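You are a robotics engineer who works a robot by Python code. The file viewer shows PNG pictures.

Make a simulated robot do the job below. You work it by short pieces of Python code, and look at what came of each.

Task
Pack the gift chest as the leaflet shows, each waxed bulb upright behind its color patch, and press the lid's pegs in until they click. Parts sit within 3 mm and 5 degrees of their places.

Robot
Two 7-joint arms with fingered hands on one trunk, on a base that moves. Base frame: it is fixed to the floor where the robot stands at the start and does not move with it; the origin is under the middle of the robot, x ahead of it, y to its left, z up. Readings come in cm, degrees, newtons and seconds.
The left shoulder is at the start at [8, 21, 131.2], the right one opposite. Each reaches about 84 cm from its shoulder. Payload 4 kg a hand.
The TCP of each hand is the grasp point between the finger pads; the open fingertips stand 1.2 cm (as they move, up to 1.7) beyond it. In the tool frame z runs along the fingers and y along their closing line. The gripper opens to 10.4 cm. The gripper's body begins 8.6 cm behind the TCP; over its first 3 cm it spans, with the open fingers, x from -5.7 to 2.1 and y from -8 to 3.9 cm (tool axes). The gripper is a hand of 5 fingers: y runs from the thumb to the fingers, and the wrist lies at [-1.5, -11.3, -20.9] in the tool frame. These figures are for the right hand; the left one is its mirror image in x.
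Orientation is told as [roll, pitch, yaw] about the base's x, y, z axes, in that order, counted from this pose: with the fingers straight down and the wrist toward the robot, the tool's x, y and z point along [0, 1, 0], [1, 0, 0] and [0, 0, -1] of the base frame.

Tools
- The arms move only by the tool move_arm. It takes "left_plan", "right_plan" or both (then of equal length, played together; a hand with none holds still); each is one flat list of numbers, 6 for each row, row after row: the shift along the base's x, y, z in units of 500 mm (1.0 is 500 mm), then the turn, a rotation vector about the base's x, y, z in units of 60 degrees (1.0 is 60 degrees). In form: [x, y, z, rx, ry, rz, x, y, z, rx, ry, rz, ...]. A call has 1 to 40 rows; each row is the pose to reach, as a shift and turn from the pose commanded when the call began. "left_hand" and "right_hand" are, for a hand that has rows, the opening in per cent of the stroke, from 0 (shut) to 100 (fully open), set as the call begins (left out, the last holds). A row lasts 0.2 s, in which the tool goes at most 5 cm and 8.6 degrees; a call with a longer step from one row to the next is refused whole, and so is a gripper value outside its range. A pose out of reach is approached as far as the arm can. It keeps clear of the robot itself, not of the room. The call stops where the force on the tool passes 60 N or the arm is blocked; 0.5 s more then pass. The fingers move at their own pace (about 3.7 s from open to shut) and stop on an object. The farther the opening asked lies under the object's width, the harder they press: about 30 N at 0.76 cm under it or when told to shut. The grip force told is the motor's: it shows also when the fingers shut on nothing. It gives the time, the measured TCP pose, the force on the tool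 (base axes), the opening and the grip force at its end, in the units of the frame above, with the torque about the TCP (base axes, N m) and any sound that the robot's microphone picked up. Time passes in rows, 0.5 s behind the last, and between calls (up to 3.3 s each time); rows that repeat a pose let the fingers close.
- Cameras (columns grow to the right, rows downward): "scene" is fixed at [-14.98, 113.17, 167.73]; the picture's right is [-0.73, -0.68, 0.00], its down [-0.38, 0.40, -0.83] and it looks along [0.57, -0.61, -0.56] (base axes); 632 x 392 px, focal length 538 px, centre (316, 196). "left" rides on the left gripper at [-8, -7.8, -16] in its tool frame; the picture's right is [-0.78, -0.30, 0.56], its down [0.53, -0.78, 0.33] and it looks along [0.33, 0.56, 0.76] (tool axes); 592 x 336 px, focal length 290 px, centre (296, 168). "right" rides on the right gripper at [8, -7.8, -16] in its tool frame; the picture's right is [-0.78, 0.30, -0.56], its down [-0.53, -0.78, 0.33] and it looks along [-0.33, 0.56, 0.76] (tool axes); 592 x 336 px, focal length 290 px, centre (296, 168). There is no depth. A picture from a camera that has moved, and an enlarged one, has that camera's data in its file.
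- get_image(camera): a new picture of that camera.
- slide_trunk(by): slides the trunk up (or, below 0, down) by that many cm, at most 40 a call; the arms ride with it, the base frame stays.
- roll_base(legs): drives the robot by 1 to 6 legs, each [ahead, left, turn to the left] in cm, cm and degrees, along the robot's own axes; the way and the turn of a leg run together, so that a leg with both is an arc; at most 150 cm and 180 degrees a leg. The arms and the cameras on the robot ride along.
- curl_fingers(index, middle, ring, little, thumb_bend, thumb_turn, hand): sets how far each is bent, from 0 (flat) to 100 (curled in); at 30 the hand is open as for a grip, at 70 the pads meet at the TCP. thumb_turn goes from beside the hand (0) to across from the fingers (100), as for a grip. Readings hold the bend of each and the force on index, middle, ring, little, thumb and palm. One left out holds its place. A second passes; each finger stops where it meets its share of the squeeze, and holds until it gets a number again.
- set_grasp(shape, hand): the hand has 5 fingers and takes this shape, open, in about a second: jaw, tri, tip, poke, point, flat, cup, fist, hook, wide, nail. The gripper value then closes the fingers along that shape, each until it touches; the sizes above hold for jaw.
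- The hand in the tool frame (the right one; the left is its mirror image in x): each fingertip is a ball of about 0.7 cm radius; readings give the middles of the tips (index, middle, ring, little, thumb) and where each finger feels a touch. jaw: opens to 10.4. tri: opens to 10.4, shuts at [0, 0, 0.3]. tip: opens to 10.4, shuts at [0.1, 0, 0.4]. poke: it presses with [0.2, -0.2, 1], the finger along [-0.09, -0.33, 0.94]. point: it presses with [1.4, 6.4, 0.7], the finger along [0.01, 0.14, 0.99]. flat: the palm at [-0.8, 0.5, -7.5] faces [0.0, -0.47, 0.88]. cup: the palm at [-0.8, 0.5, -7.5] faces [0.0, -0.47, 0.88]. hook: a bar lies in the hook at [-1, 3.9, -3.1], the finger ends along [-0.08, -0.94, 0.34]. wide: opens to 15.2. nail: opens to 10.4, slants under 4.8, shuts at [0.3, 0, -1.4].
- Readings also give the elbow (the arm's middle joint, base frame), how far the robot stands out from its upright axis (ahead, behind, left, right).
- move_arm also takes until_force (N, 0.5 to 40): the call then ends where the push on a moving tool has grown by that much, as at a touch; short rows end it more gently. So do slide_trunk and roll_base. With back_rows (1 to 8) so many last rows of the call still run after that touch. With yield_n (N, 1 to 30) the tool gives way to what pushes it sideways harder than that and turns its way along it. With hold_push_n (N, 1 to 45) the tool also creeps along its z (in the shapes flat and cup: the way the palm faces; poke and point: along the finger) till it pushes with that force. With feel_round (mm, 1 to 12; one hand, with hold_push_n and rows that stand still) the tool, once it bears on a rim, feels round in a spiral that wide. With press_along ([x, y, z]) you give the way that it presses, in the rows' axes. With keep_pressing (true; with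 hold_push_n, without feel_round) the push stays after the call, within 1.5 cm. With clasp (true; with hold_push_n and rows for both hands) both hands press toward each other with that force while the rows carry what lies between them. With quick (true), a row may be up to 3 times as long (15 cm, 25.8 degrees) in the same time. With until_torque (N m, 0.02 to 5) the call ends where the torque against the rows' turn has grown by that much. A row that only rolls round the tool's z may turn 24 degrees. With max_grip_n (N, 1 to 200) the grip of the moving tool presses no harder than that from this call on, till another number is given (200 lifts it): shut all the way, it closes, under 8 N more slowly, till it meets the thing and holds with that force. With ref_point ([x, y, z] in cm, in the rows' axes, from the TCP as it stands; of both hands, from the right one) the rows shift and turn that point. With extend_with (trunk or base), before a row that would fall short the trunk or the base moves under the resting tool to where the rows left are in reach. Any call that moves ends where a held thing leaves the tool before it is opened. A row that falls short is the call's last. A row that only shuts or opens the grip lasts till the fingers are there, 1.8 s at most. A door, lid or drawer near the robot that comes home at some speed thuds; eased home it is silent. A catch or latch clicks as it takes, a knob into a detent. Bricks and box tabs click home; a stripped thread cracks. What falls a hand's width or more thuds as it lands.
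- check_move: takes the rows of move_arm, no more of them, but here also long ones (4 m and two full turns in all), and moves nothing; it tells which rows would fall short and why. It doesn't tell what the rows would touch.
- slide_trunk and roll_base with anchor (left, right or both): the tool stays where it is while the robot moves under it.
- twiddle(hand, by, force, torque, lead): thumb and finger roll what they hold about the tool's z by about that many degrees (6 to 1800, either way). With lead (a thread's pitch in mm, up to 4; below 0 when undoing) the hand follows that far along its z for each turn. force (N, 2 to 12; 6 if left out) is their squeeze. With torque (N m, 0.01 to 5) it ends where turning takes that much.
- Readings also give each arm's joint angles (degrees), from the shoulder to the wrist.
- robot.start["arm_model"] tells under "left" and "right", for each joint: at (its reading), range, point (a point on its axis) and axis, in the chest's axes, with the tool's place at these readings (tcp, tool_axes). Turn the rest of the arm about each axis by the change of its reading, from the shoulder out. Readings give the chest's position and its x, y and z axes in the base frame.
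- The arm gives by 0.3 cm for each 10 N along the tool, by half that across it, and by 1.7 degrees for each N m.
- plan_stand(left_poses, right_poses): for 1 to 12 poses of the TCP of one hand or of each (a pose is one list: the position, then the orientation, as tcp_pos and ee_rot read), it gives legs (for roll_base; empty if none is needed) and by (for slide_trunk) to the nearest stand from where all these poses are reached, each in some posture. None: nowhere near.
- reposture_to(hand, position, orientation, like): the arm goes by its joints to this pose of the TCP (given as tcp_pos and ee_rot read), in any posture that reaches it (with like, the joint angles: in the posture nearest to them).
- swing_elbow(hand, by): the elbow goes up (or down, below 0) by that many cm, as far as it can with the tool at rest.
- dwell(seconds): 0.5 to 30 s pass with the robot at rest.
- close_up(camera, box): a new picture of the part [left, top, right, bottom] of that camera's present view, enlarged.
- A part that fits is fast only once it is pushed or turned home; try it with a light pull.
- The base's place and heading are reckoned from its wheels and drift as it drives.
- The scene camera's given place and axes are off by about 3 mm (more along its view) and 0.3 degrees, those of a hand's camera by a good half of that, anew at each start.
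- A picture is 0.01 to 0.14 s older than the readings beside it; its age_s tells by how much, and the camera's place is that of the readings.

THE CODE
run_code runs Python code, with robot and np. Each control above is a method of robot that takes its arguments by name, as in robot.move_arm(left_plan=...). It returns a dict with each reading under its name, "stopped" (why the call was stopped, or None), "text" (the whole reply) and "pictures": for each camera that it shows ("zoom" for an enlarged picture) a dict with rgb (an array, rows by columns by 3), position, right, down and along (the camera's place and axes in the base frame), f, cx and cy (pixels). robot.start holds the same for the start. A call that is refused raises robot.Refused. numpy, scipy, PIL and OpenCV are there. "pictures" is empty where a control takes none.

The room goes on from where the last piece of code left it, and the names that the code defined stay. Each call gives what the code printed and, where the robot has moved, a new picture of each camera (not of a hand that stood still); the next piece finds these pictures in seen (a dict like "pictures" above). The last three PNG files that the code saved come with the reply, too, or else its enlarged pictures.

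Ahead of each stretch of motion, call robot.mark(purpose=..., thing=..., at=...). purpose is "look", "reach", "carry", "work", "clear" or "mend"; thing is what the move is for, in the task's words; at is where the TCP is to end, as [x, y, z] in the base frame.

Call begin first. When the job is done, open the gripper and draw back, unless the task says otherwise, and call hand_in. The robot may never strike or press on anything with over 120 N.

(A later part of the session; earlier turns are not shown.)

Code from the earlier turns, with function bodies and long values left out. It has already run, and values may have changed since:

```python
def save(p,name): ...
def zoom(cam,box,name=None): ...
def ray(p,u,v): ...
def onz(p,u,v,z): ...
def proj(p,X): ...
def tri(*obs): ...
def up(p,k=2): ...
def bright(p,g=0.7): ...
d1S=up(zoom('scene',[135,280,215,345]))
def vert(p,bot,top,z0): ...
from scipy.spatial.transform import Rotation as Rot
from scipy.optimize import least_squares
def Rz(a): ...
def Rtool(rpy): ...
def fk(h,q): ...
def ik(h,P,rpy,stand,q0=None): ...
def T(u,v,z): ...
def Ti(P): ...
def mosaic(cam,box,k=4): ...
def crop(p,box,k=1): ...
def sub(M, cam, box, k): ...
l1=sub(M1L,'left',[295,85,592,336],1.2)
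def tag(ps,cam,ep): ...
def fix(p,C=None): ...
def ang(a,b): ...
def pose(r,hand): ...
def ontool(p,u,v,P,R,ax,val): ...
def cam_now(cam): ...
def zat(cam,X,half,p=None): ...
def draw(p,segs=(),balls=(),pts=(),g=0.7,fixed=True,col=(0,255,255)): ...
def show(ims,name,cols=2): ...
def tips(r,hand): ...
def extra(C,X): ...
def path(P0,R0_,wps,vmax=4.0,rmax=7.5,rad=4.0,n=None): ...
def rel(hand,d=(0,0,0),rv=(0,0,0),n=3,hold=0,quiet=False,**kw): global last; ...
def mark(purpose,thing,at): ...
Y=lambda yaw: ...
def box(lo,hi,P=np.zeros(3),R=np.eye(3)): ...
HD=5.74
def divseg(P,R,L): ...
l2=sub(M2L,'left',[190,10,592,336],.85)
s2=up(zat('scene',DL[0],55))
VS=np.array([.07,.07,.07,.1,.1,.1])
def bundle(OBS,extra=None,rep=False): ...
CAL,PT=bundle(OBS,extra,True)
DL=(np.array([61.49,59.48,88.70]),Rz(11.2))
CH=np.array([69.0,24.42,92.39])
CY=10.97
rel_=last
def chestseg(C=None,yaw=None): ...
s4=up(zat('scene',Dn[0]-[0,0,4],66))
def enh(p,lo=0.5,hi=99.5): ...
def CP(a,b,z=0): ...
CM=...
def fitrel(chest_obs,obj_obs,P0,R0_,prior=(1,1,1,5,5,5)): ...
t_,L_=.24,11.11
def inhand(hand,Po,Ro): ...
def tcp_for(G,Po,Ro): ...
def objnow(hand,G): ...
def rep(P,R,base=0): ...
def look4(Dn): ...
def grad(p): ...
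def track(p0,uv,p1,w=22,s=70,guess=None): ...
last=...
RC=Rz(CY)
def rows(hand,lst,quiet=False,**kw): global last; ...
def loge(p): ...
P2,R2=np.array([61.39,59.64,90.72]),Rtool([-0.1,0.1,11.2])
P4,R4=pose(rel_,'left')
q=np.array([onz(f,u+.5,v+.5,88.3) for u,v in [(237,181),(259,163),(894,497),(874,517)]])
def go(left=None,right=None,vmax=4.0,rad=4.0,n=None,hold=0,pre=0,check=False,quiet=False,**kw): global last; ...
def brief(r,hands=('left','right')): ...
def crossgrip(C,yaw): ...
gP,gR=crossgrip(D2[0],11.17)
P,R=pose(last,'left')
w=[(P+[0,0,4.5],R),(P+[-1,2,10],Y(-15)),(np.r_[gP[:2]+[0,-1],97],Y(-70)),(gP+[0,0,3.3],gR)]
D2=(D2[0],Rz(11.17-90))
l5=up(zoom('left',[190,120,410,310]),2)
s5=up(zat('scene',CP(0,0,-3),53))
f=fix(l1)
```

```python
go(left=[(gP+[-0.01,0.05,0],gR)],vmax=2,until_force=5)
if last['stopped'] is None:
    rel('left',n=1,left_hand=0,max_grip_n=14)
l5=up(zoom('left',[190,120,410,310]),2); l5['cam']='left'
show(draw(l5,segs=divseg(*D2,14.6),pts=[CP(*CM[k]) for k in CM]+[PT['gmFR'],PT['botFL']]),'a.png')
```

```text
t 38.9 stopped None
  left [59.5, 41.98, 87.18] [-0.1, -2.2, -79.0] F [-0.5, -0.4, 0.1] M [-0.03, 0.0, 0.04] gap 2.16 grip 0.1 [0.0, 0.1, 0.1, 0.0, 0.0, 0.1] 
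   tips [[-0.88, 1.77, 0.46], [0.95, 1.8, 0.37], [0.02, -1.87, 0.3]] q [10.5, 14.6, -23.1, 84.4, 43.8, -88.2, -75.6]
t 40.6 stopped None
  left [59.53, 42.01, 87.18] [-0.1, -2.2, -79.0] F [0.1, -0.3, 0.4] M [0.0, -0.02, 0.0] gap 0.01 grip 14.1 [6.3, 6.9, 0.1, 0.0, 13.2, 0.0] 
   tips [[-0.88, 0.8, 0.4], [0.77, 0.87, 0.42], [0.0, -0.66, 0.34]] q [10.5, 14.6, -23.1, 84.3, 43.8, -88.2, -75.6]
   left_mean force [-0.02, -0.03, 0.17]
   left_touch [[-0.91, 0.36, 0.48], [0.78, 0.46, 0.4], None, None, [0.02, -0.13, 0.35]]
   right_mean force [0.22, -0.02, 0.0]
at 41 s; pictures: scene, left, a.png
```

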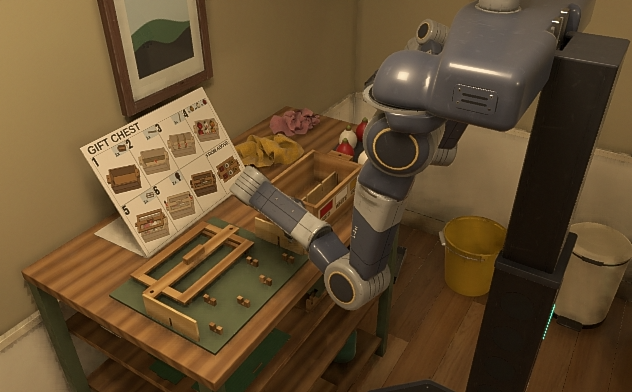

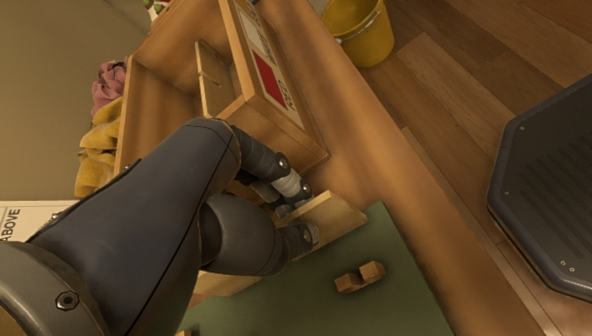

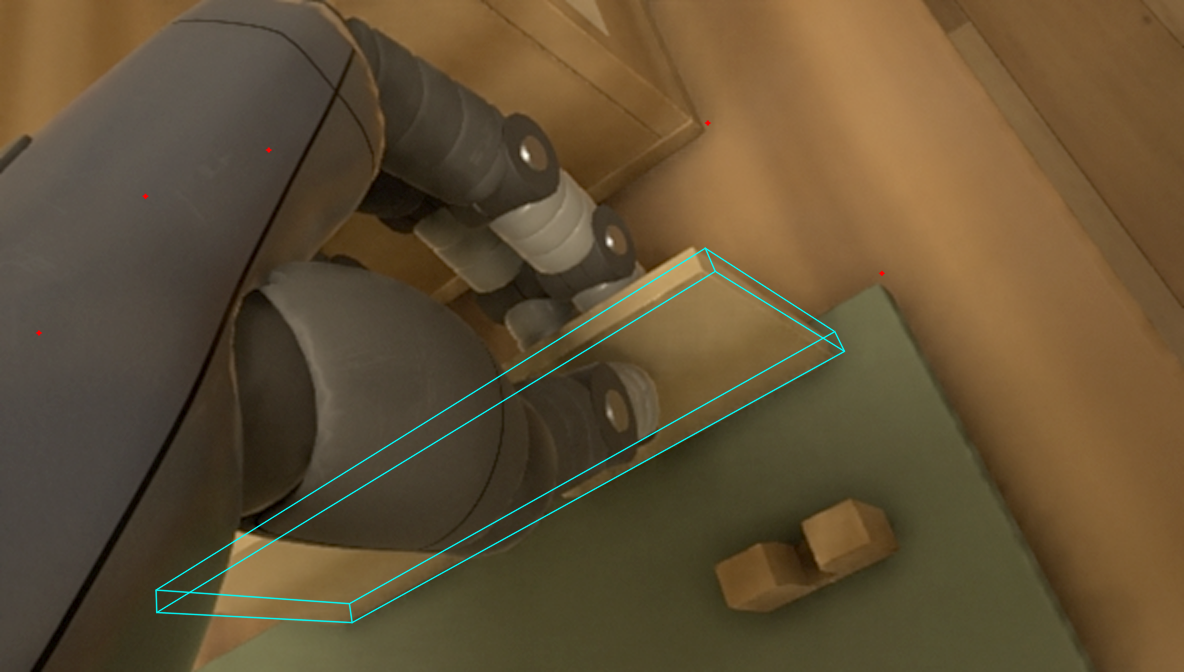

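```python
G=inhand('left',D2[0]+Rz(11)@[0.12,-0.1,0],Rz(-1)@D2[1])
RX=Rz(CY-90)
tP,tR=tcp_for(G,CP(0.02,-3.79,HD+0.55),RX)
P,R=pose(last,'left')
w=[(np.r_[P[:2],99.3],R),(np.r_[tP[:2],99.3],tR),(tP,tR)]
LC=7.3
def lookc(Dn,C=None):
    a1=zat('left',Dn[0]+Dn[1]@[0,-LC,-3.5],62); a2=zat('left',Dn[0]+Dn[1]@[0,4,-7],62); a3=zat('scene',Dn[0]+Dn[1]@[0,2,-3.5],40); a4=zoom('right',[0,0,176,100]); a4['cam']='right'
    cs=[Dn[0]+Dn[1]@[i*t_,j*LC,k] for i in (1,-1) for j in (1,-1) for k in (0,-HD)]
    show([draw(fix(enh(a),C),pts=cs+[CP(*CM[k]) for k in CM],g=1,fixed=False) for a in (a1,a2,a3,a4)],'a.png'); return a1,a2,a3,a4
if go(left=w,check=True):
    mark('carry','cross divider',tP-[0,0,10.3])
    go(left=w,rad=3)
    Dn=objnow('left',G); rep(*Dn,-90); a1,a2,a3,a4=lookc(Dn)
    M6=mosaic('left',[150,0,592,336]); l6=sub(M6,'left',[170,40,480,336],1); show(draw(l6,pts=[CP(*CM[k]) for k in CM],g=.55),'b.png')
```

```text
12 every row is in reach
t 43.4 stopped None
  left [65.63, 19.98, 97.58] [-0.2, -1.8, -78.5] F [-0.7, -0.1, -0.5] M [-0.03, -0.01, 0.03] gap 0.01 grip 14.5 [6.7, 6.8, 0.1, 0.1, 13.5, 0.1] 
   tips [[-0.88, 0.8, 0.4], [0.9, 0.75, 0.4], [0.0, -0.66, 0.34]] q [-21.0, 42.3, -29.4, 69.2, 44.9, -76.3, -39.5]
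   left_touch [[-0.79, 0.43, 0.38], [0.86, 0.41, 0.36], None, None, [-0.06, -0.12, 0.28]]
obj in chest [ 0.12 -3.71  6.3 ] [ 0.4   0.11 -0.3 ]
at 43 s; pictures: scene, left, a.png, b.png
```

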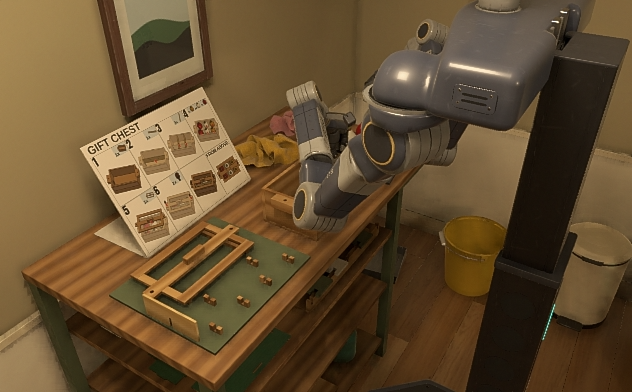

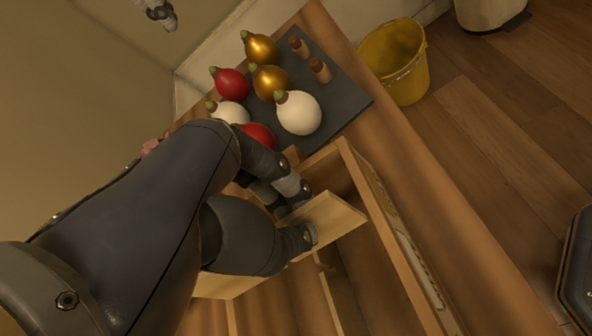

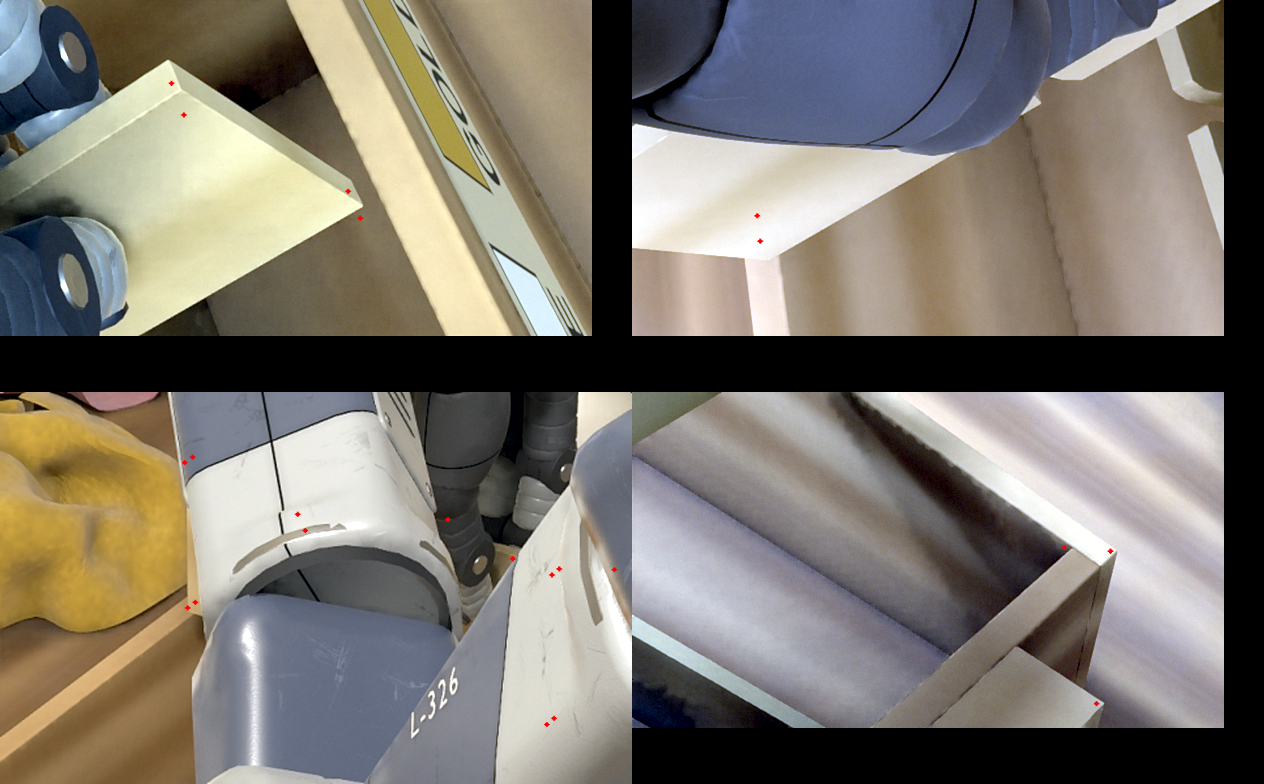

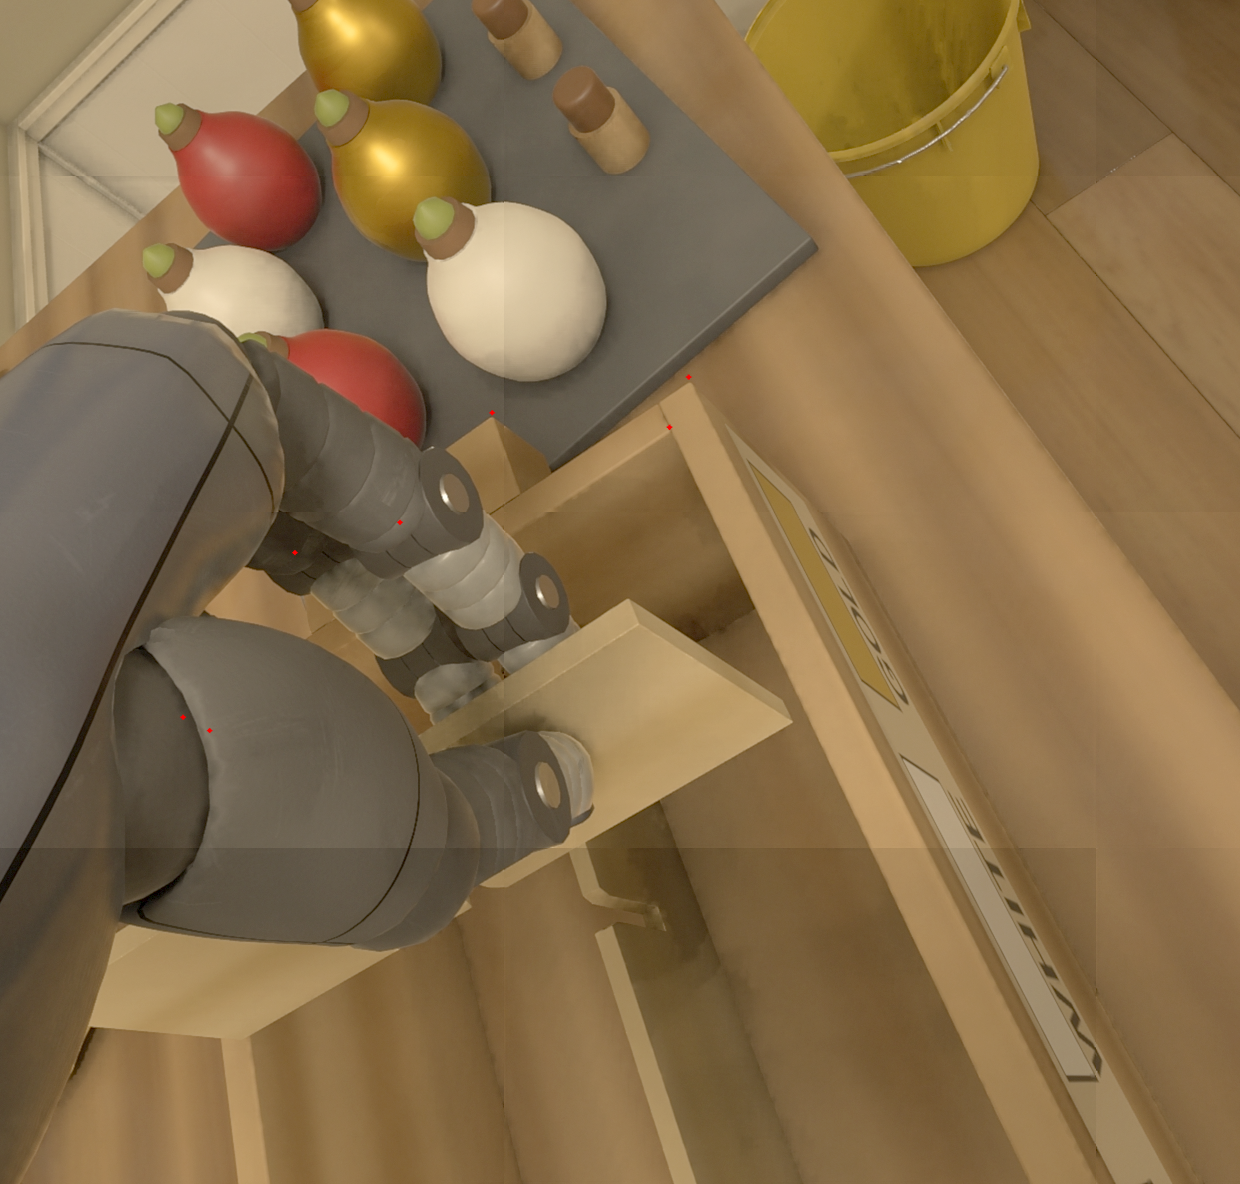

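```python
def fitrel(chest_obs,obj_obs,P0,R0_,prior=(1,1,1,5,5,5)):
    cams=['scene','left','right']; sg={'scene':np.array([.05,.05,.05,.02,.02,.02]),'left':VS*1.5,'right':VS*1.5}
    def un(x):
        C=dict(CAL)
        for i,c in enumerate(cams): C[c]=CAL[c]+x[6*i:6*i+6]
        return C,P0+x[18:21],Rot.from_rotvec(np.radians(x[21:24])).as_matrix()@R0_
    def one(q,P,R,m,u,v):
        if isinstance(m,str): m=CM[m]
        if len(m)==2:
            a,b=proj(q,P+R@np.array(m[0])),proj(q,P+R@np.array(m[1])); t=(b-a)/np.linalg.norm(b-a); e=np.array([u+.5,v+.5])-a; return [(e[0]*t[1]-e[1]*t[0])/1.2,0]
        return (proj(q,P+R@np.array(m))-[u+.5,v+.5])/1.2
    def f(x):
        C,P,R=un(x); res=[x[6*i:6*i+6]/sg[c] for i,c in enumerate(cams)]+[x[18:24]/np.array(prior)]
        for p,m,u,v in chest_obs: res.append(one(fix(p,C),CH,Rz(CY),m,u,v))
        for p,m,u,v in obj_obs: res.append(one(fix(p,C),P,R,m,u,v))
        return np.concatenate(res)
    s=least_squares(f,np.zeros(24),loss='soft_l1',f_scale=2); C,P,R=un(s.x)
    print('res',np.round(np.linalg.norm(s.fun[24:].reshape(-1,2),axis=1)*1.2,1)); cov=np.linalg.inv(s.jac.T@s.jac)
    print('in chest frame',Rz(-CY)@(P-CH),'sd',np.sqrt(np.diag(cov))[18:],'cam',s.x[:18])
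    return C,P,R
CM['matFL']=tuple(Rz(-CY)@(PT['matFL']-CH)); CM['peg1']=tuple(Rz(-CY)@(PT['peg1']-CH))
ln=lambda u,z=0:((u,-10,z),(u,10,z))
co=[(l6,'topFR',692,381),(l6,'inFR',672,430),(l6,'earRF',494,417),(l6,'matFL',811,239),(l6,ln(-7.47),1033,1180),(l6,ln(7.47),268,1180),(l6,ln(8.37),237,1180),(a4,'topBR',1117-632,551-392),(a4,'earRB',1103-632,703-392),(a4,'inBR',1071-632,547-392)]
oo=[(l6,(t_,-LC,0),629,599),(l6,(-t_,-LC,0),637,622),(l6,(-t_,-LC+.05,-HD),793,721),(l6,(-t_,LC-.05,-HD),243,1039),(l6,((-t_,LC,0),(-t_,LC,-HD)),92,1026),(l6,((-t_,-LC,0),(-t_,LC,0)),115,958),(a4,((t_,-LC,-HD),(t_,LC,-HD)),0,47),(a4,((t_,-LC,-HD),(t_,LC,-HD)),85,0)]
C6,Pd,Rd=fitrel(co,oo,*Dn,prior=(.3,.3,.15,2,2,3)); rep(Pd,Rd,-90)
f=fix(l6,C6); print([Rz(-CY)@(onz(f,u,v,CH[2]-4.05)-CH) for u,v in [(584,897),(599,889),(595,935),(611,926),(673,1180),(693,1180)]])
print(Rz(-CY)@(tri((f,611,926),(fix(s5),708,368))[0]-CH),Rz(-CY)@(tri((f,599,889),(fix(s5),730,348))[0]-CH))
```

```text
res [1.3 0.6 1.3 1.2 1.4 1.5 1.2 0.7 0.4 0.3 2.7 1.4 1.4 1.3 2.  0.2 1.2 0.3]
in chest frame [-0.01 -3.77  6.47] sd [0.03 0.03 0.05 0.3  0.2  0.16] cam [ 0.    0.    0.    0.    0.    0.   -0.12  0.03  0.07  0.25  0.16 -0.12
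 -0.14 -0.    0.02  0.04 -0.07 -0.1 ]
obj in chest [-0.01 -3.77  6.47] [1.85 1.07 1.36]
[array([ 0.26, -4.1 , -4.05]), array([-0.19, -4.1 , -4.05]), array([ 0.29, -3.18, -4.05]), array([-0.18, -3.21, -4.05]), array([ 0.28,  2.01, -4.05]), array([-0.16,  2.14, -4.05])]
[-0.17 -3.21 -4.06] [-0.23 -4.07 -3.96]
at 43 s; pictures: none, as the robot has not moved
```

```python
def lower(hand,G,u,v,Rt,zs,nfix=2,**kw):
    P,R=pose(last,hand); lst=[]
    for i,z in enumerate(zs):
        tP,tR=tcp_for(G,CP(u,v,z),Rt); k=min(1,(i+1)/nfix); d=tP-P; d[:2]*=k
        lst.append((d,np.degrees(Rot.from_matrix(tR@R.T).as_rotvec())*k))
    return rows(hand,lst,**kw)
G=inhand('left',Pd,Rd)
lower('left',G,0.02,-3.68,RX,[6.35,6.2,6.0,5.75,5.4,4.9,4.4,3.9,3.4,2.9,2.45,2.15],until_force=4)
Dn=objnow('left',G); rep(*Dn,-90)
def lookd(Dn,C):
    M=mosaic('left',[150,0,592,336]); l=sub(M,'left',[170,40,480,336],1)
    cs=[Dn[0]+Dn[1]@[i*t_,j*LC,k] for i in (1,-1) for j in (1,-1) for k in (0,-HD)]
    show(draw(fix(l,C),pts=cs+[CP(*CM[k]) for k in CM],g=.55,fixed=False),'b.png')
    a4=up(zoom('right',[0,0,176,100]),1.5); a4['cam']='right'; show(draw(fix(enh(a4),C),pts=cs,g=1,fixed=False),'a.png'); return l,a4
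l6,a4=lookd(Dn,C6)
```

```text
t 46.3 stopped None
  left [65.59, 20.06, 93.12] [1.0, -3.8, -79.4] F [0.1, 0.3, -0.3] M [0.01, 0.02, 0.01] gap 0.01 grip 13.5 [6.5, 6.9, 0.1, 0.0, 13.3, 0.1] 
   tips [[-0.88, 0.8, 0.4], [0.9, 0.75, 0.4], [0.11, -0.61, 0.31]] q [-20.4, 37.9, -29.4, 66.1, 45.6, -69.4, -46.3]
   left_touch [[-0.91, 0.36, 0.38], [0.95, 0.42, 0.35], None, None, [0.1, -0.12, 0.32]]
obj in chest [-0.07 -3.7   2.1 ] [-0.16 -0.1   0.5 ]
at 46 s; pictures: scene, left, b.png, a.png
```

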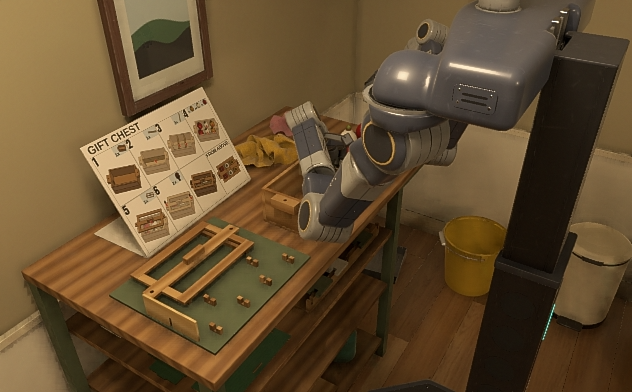

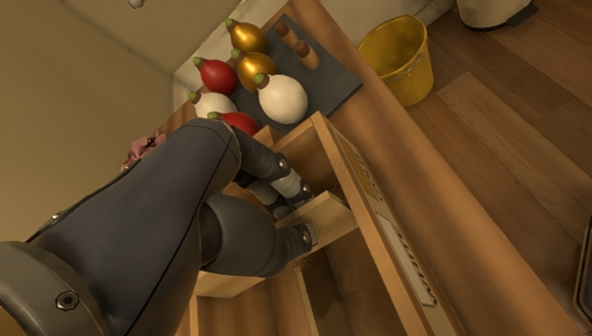

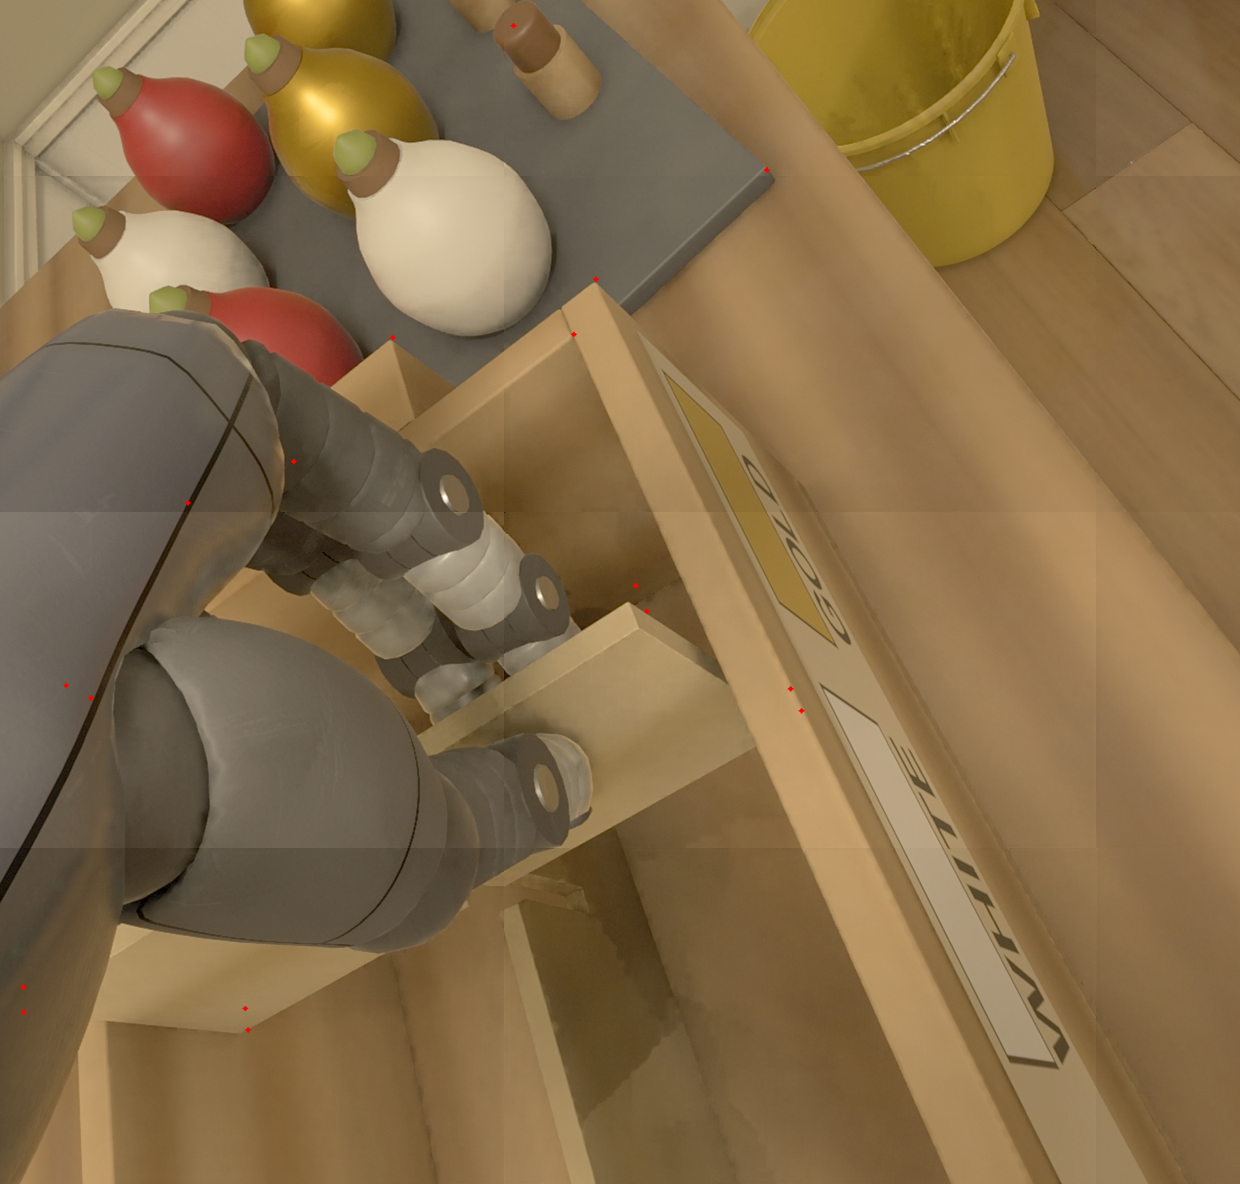

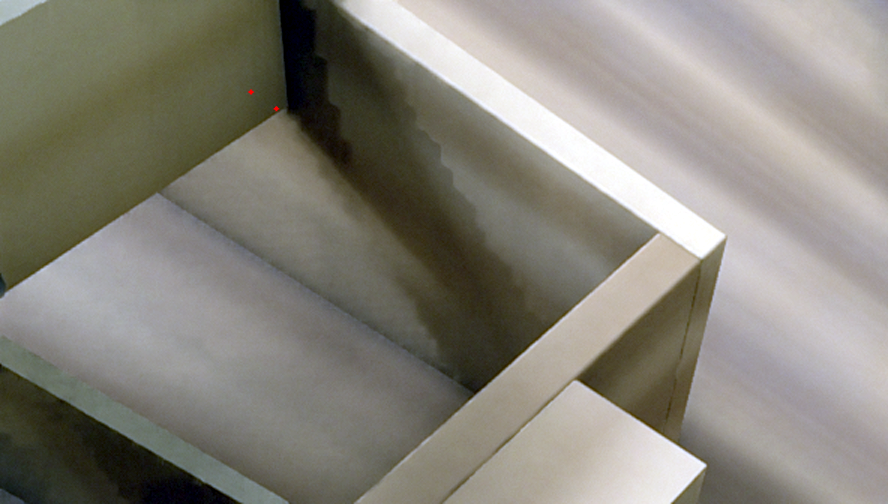

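```python
co=[(l6,'topFR',596,281),(l6,'inFR',574,336),(l6,'earRF',392,340),(l6,'matFL',768,169),(l6,ln(-7.47),950,1180),(l6,ln(7.47),114,1180),(l6,ln(8.37),81,1180),(a4,'topBR',728,238),(a4,'earRB',707,466),(a4,'inBR',659,232)]
oo=[(l6,(t_,-LC,0),629,602),(l6,(-t_,-LC,0),638,626),(l6,((-t_,-LC,-HD),(-t_,LC,-HD)),750,747),(l6,(-t_,LC-.05,-HD),243,1034),(l6,((-t_,LC,0),(-t_,LC,-HD)),100,1021),(l6,((-t_,-LC,0),(-t_,LC,0)),115,953),(a4,((t_,-LC,-HD),(t_,LC,-HD)),10,289),(a4,(t_,LC-.05,-HD),287,109),(a4,((t_,-LC,0),(t_,LC,0)),2,24)]
C6,Pd,Rd=fitrel(co,oo,*Dn,prior=(.3,.3,.15,2,2,3)); rep(Pd,Rd,-90)
f=fix(l6,C6); print([Rz(-CY)@(onz(f,u,v,CH[2]-4.05)-CH) for u,v in [(501,913),(520,903),(570,1180),(593,1180)]])
print('bottom',Rz(-CY)@(Pd+Rd@[0,0,-HD]-CH))
c1=up(zat('left',CP(0,-3.7,-4.3),30)); show(enh(c1)['rgb'],'a.png')
```

```text
res [0.5 0.8 1.4 0.5 0.2 0.2 1.4 0.5 0.4 0.3 1.8 0.2 4.8 0.8 0.2 0.4 3.3 0.4
 1.7]
in chest frame [ 0.15 -3.77  1.97] sd [0.03 0.03 0.04 0.25 0.17 0.17] cam [ 0.    0.    0.    0.    0.    0.   -0.08 -0.11  0.11  0.04  0.08 -0.2
 -0.13 -0.   -0.11  0.03 -0.03 -0.15]
obj in chest [ 0.15 -3.77  1.97] [ 1.04 -0.39  0.13]
[array([ 0.21, -3.15, -4.05]), array([-0.29, -3.14, -4.05]), array([ 0.26,  1.82, -4.05]), array([-0.2 ,  1.97, -4.05])]
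bottom [ 0.19 -3.67 -3.77]
at 46 s; pictures: a.png
```

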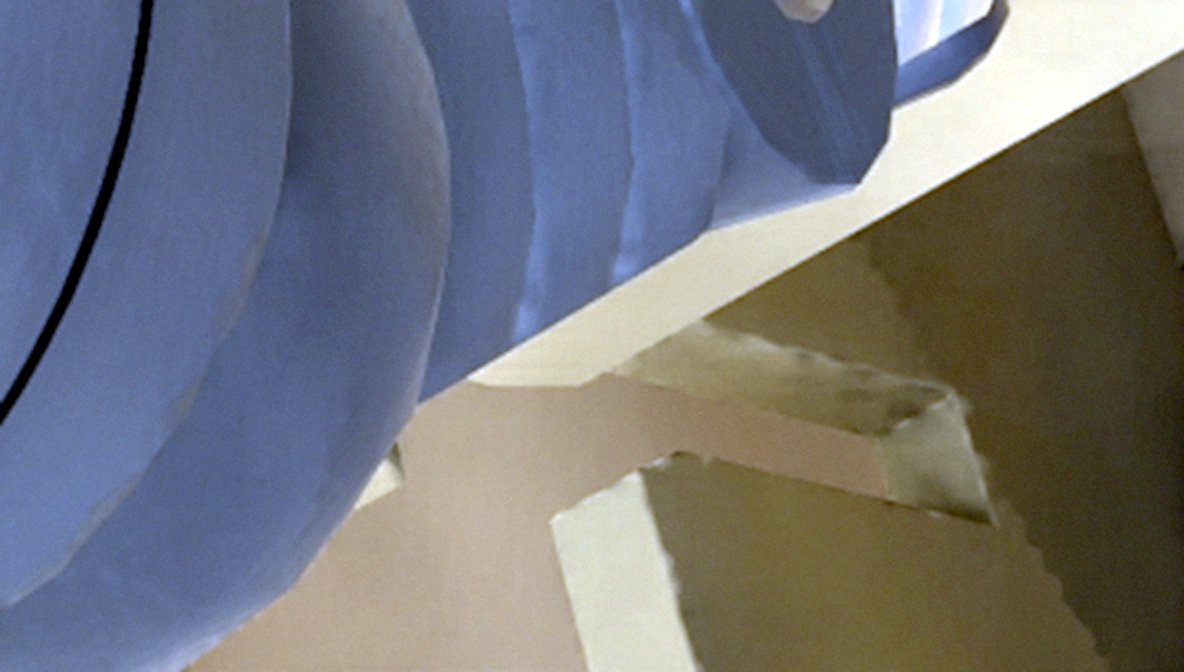

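```python
G=inhand('left',Pd,Rd)
mark('work','cross divider',np.array(last['left_tcp_pos'])-[0,0,6.1])
lst=[(RC@[-0.12,0.08,-z],RC@[-0.6,0,0]) for z in (.1,.3,.55,.9,1.35,1.8,2.3,2.8,3.3,3.8,4.3,4.8,5.3,5.7,5.95,6.15,6.3,6.45,6.6)]
rows('left',lst,until_force=6)
Dn=objnow('left',G); rep(*Dn,-90); l6,a4=lookd(Dn,C6)
```

```text
t 50.7 stopped stopped in row 19 (left hand): the force on the tool changed by as much as was asked; the commanded pose now lies on the row's line, as far along as the tool got
  left [65.53, 20.17, 87.03] [1.1, -4.3, -79.3] F [1.3, 0.5, 1.2] M [-0.01, 0.04, 0.01] gap 0.01 grip 14.2 [6.6, 6.9, 0.0, 0.0, 13.5, 0.0] 
   tips [[-0.88, 0.8, 0.4], [0.9, 0.75, 0.4], [0.09, -0.74, 0.24]] q [-21.4, 34.8, -29.0, 58.3, 47.3, -60.9, -53.7]
   left_touch [[-0.83, 0.37, 0.36], [0.87, 0.32, 0.28], None, None, [0.11, -0.25, 0.29]]
obj in chest [ 0.11 -3.63 -4.11] [ 0.54 -0.48  0.24]
at 51 s; pictures: scene, left, b.png, a.png
```

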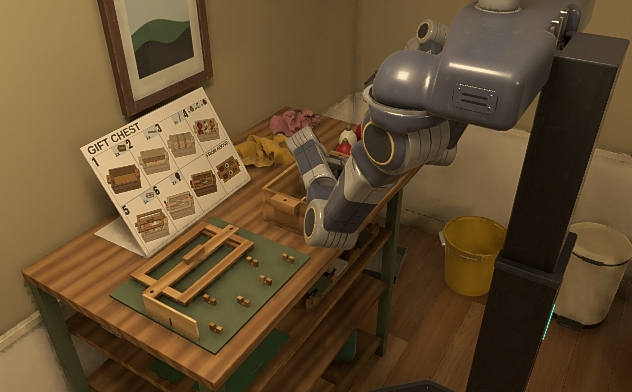

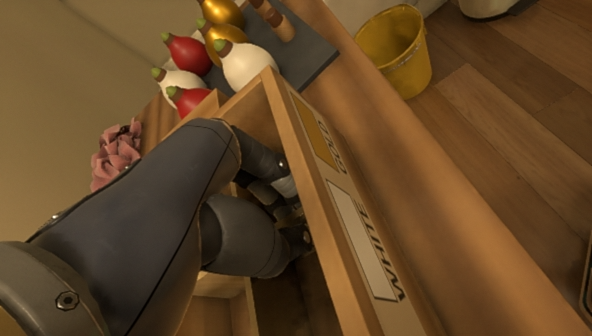

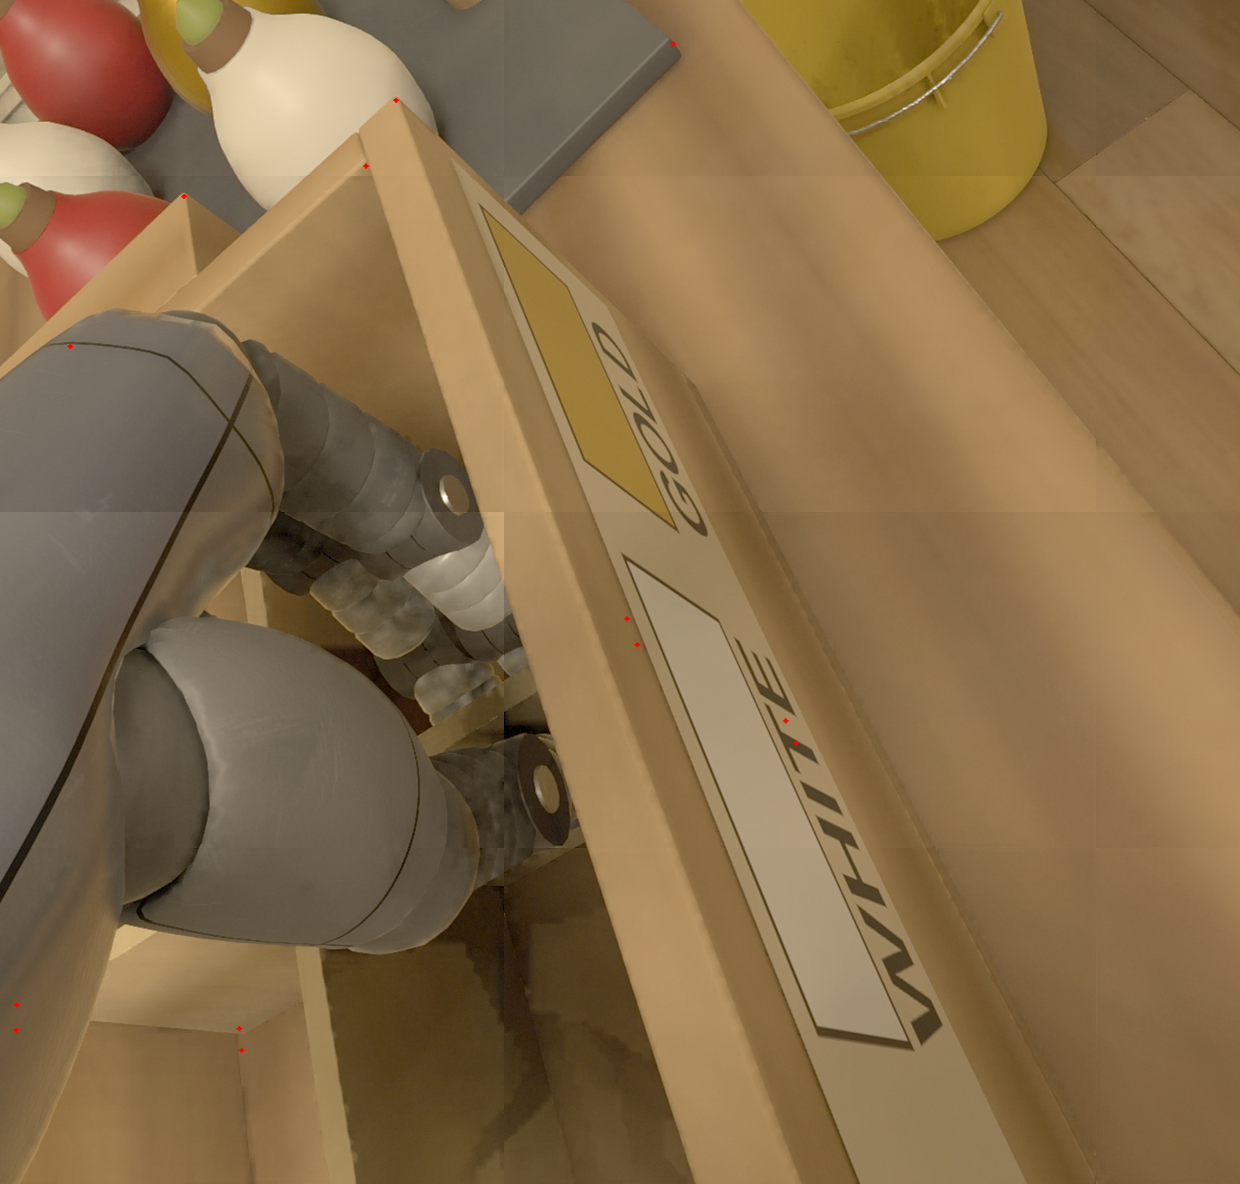

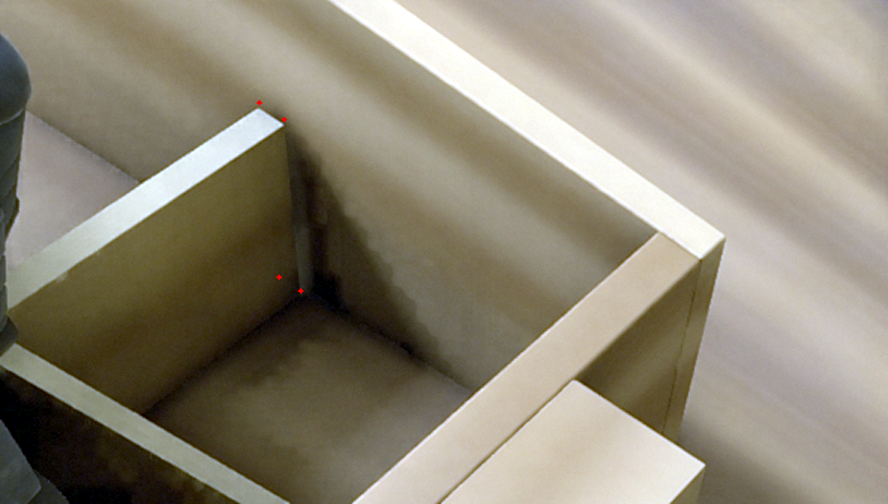

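```python
D1=(np.array([60.17,76.45,88.3]),Rz(11.35-90))
gP,gR=crossgrip(D1[0],11.35)
P,R=pose(last,'left')
w=[(P+[0,0,10.5],gR),(np.r_[P[0]-3,P[1]+20,97],gR),(np.r_[gP[:2],94.5],gR),(gP+[0,0,3.3],gR)]
if go(left=w,check=True):
    mark('clear','cross divider',P+[0,0,10.5])
    rel('left',n=1,left_hand=22,quiet=True)
    mark('reach','cross divider',gP)
    go(left=w,rad=3.5)
    l5=up(zoom('left',[190,120,410,310]),2); l5['cam']='left'
    show(draw(l5,segs=divseg(*D1,14.6),pts=[PT[k] for k in PT if k.startswith('lid')]),'a.png')
    s5=up(zat('scene',D1[0],53)); show(draw(s5,segs=divseg(*D1,14.6),balls=[(t,.7) for t in tips(last,'left')[[0,1,4]]]),'b.png')
    s6=up(zat('scene',CP(0,0,-2),60)); show(draw(s6,pts=[CP(*CM[k]) for k in CM]),'c.png')
```

```text
20 every row is in reach
t 57.2 stopped None
  left [56.09, 75.76, 90.27] [-0.1, -2.3, -78.8] F [0.7, -0.5, 0.3] M [0.02, -0.02, -0.04] gap 2.26 grip 0.0 [0.0, 0.1, 0.0, 0.1, 0.1, 0.0] 
   tips [[-0.87, 1.94, 0.4], [0.94, 1.95, 0.38], [0.08, -1.88, 0.25]] q [54.2, 42.6, -34.8, 54.8, 59.4, -107.7, -110.1]
at 57 s; pictures: scene, left, a.png, b.png, c.png
```

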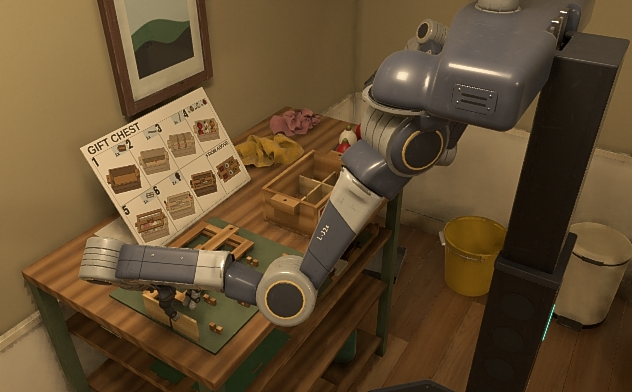

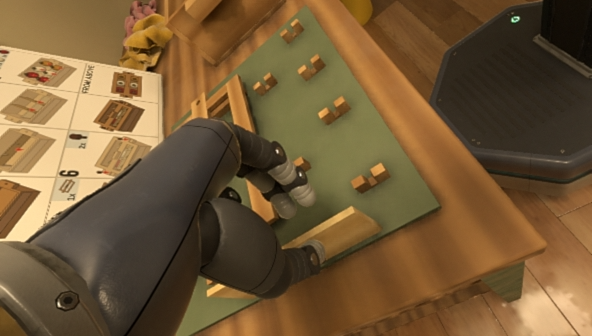

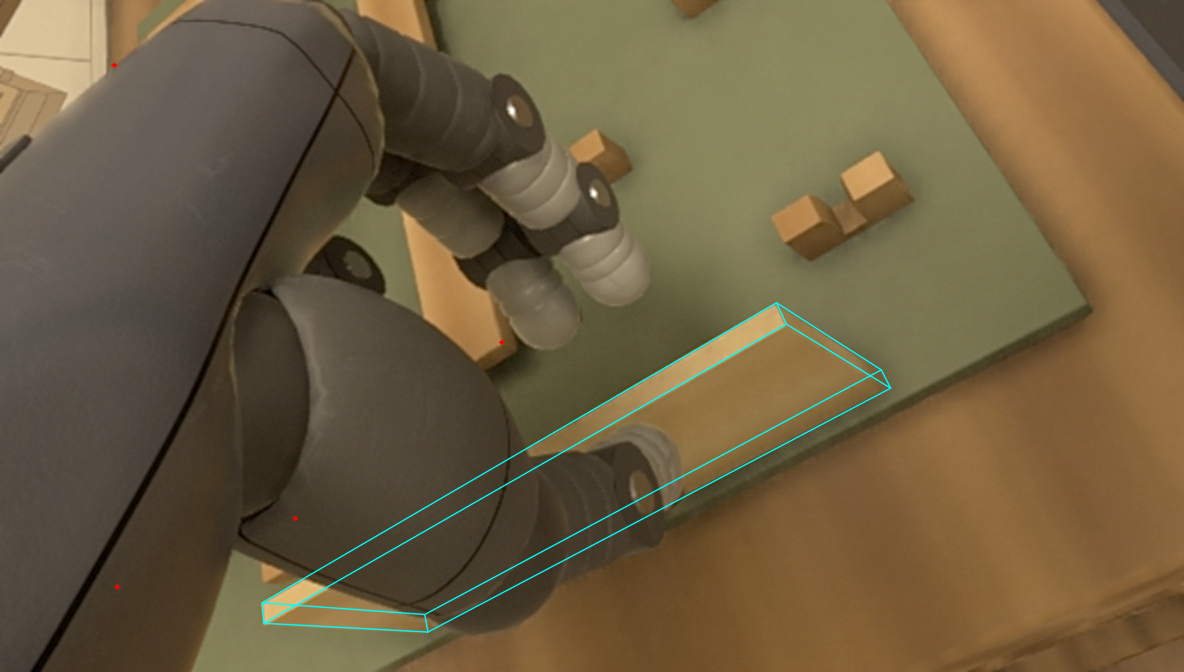

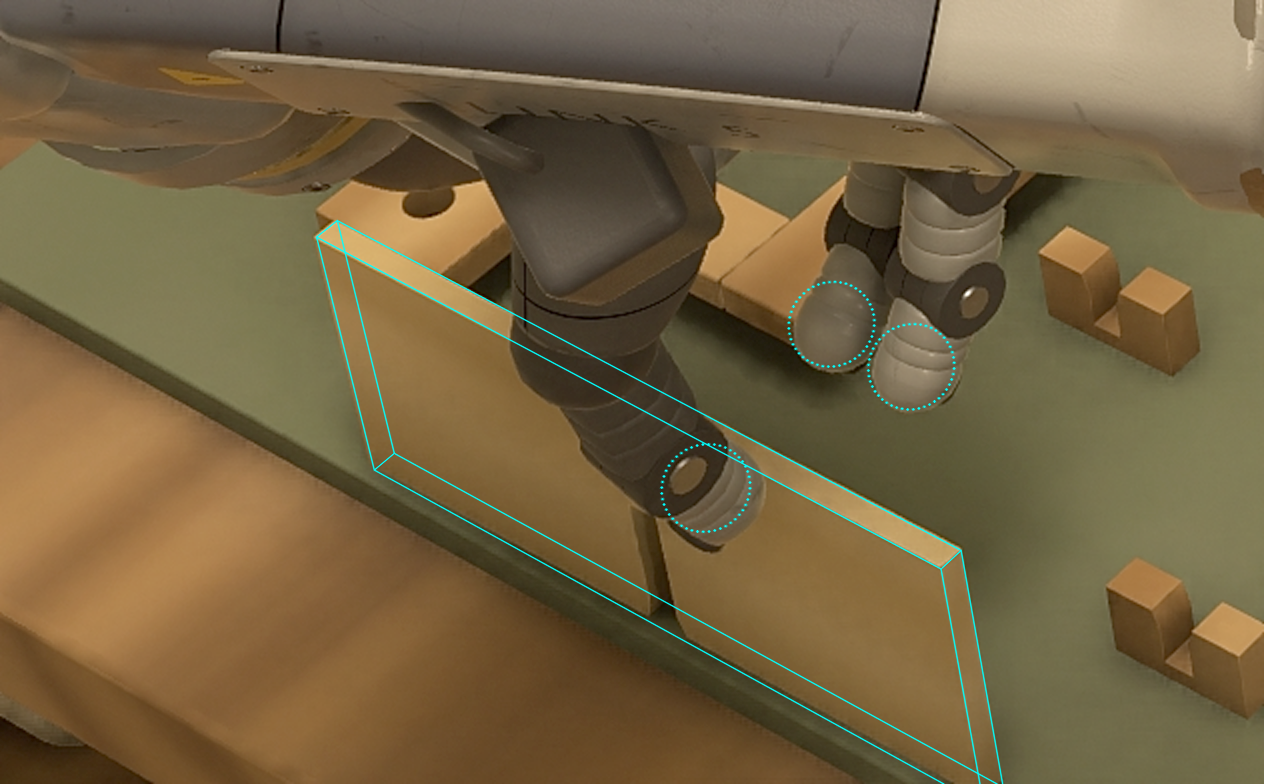

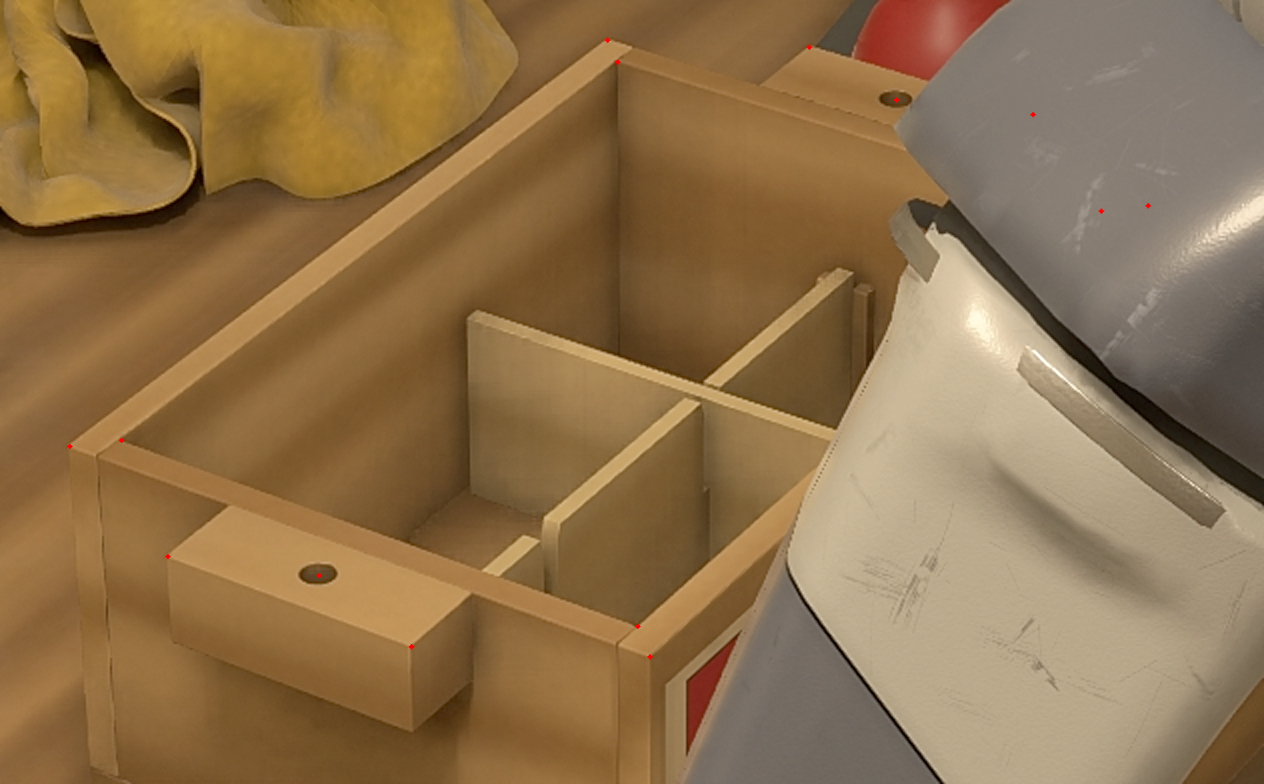

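```python
f=fix(s6); print([Rz(-CY)@(onz(f,u+.5,v+.5,CH[2]-4.05)-CH) for u,v in [(467,319),(478,311),(832,429),(828,442),(525,534),(541,540),(543,517),(559,523),(838,267),(853,272)]])
go(left=[(gP+[0,0,0.05],gR)],vmax=2)
rel('left',n=1,left_hand=0,max_grip_n=14)
if last['left_finger forces'][4]>8:
    P,R=pose(last,'left')
    tP,tR=tcp_for(G,CP(0.05,3.85,HD+0.6),RX)
    w=[(np.r_[P[:2],93],R),(np.r_[P[0]+3,P[1]-20,99.5],R),(np.r_[tP[:2],99.5],tR),(tP,tR)]
    if go(left=w,check=True):
        mark('carry','cross divider',tP-[0,0,10.3])
        go(left=w,rad=3)
        Dn=objnow('left',G); rep(*Dn,-90)
        M=mosaic('left',[150,0,592,336]); l6=sub(M,'left',[170,40,480,336],1); show(draw(l6,pts=[CP(*CM[k]) for k in CM],g=.55),'b.png')
        s6=up(zat('scene',Dn[0]-[0,0,3],53)); show(draw(s6,pts=[CP(*CM[k]) for k in CM]),'c.png')
```

```text
[array([ 7.21, -3.38, -4.05]), array([ 7.19, -3.88, -4.05]), array([-3.77, -3.92, -4.05]), array([-4.  , -3.33, -4.05]), array([ 0.24,  4.38, -4.05]), array([-0.25,  4.39, -4.05]), array([ 0.28,  3.49, -4.05]), array([-0.21,  3.51, -4.05]), array([  0.24, -10.95,  -4.05]), array([ -0.23, -10.94,  -4.05])]
t 58.5 stopped None
  left [56.06, 75.57, 86.94] [0.1, -1.7, -78.8] F [0.0, -0.3, 0.0] M [0.01, 0.02, 0.0] gap 2.26 grip 0.0 [0.0, 0.1, 0.1, 0.0, 0.0, 0.1] 
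   tips [[-0.87, 1.94, 0.4], [0.94, 1.95, 0.38], [0.08, -1.88, 0.25]] q [53.3, 41.4, -35.4, 50.6, 57.7, -103.4, -113.6]
t 60.2 stopped None
  left [56.05, 75.57, 86.97] [0.1, -1.7, -78.8] F [0.1, -0.4, 1.2] M [-0.02, 0.0, 0.01] gap 0.0 grip 14.0 [7.0, 6.6, 0.0, 0.1, 13.7, 0.1] 
   tips [[-0.94, 0.57, 0.39], [1.0, 0.5, 0.44], [-0.01, -0.88, 0.27]] q [53.3, 41.4, -35.4, 50.7, 57.7, -103.4, -113.5]
   left_mean force [-0.09, -0.12, 0.32]
   left_touch [[-1.05, 0.03, 0.43], [0.94, 0.04, 0.37], None, None, [0.02, -0.41, 0.34]]
   right_mean force [-0.04, 0.15, 0.03]
17 every row is in reach
t 64.7 stopped None
  left [64.06, 27.5, 97.61] [0.7, -5.1, -79.6] F [-0.5, -0.1, 0.2] M [0.04, 0.01, 0.01] gap 0.0 grip 14.5 [6.8, 6.6, 0.1, 0.0, 13.5, 0.0] 
   tips [[-0.94, 0.57, 0.39], [1.0, 0.5, 0.44], [-0.01, -0.88, 0.27]] q [6.5, 41.3, -54.9, 82.1, 60.4, -72.6, -40.6]
   left_touch [[-0.91, 0.12, 0.33], [0.88, 0.1, 0.37], None, None, [0.01, -0.39, 0.31]]
obj in chest [0.07 3.84 6.44] [-0.26 -0.08 -0.09]
at 65 s; pictures: scene, left, b.png, c.png
```

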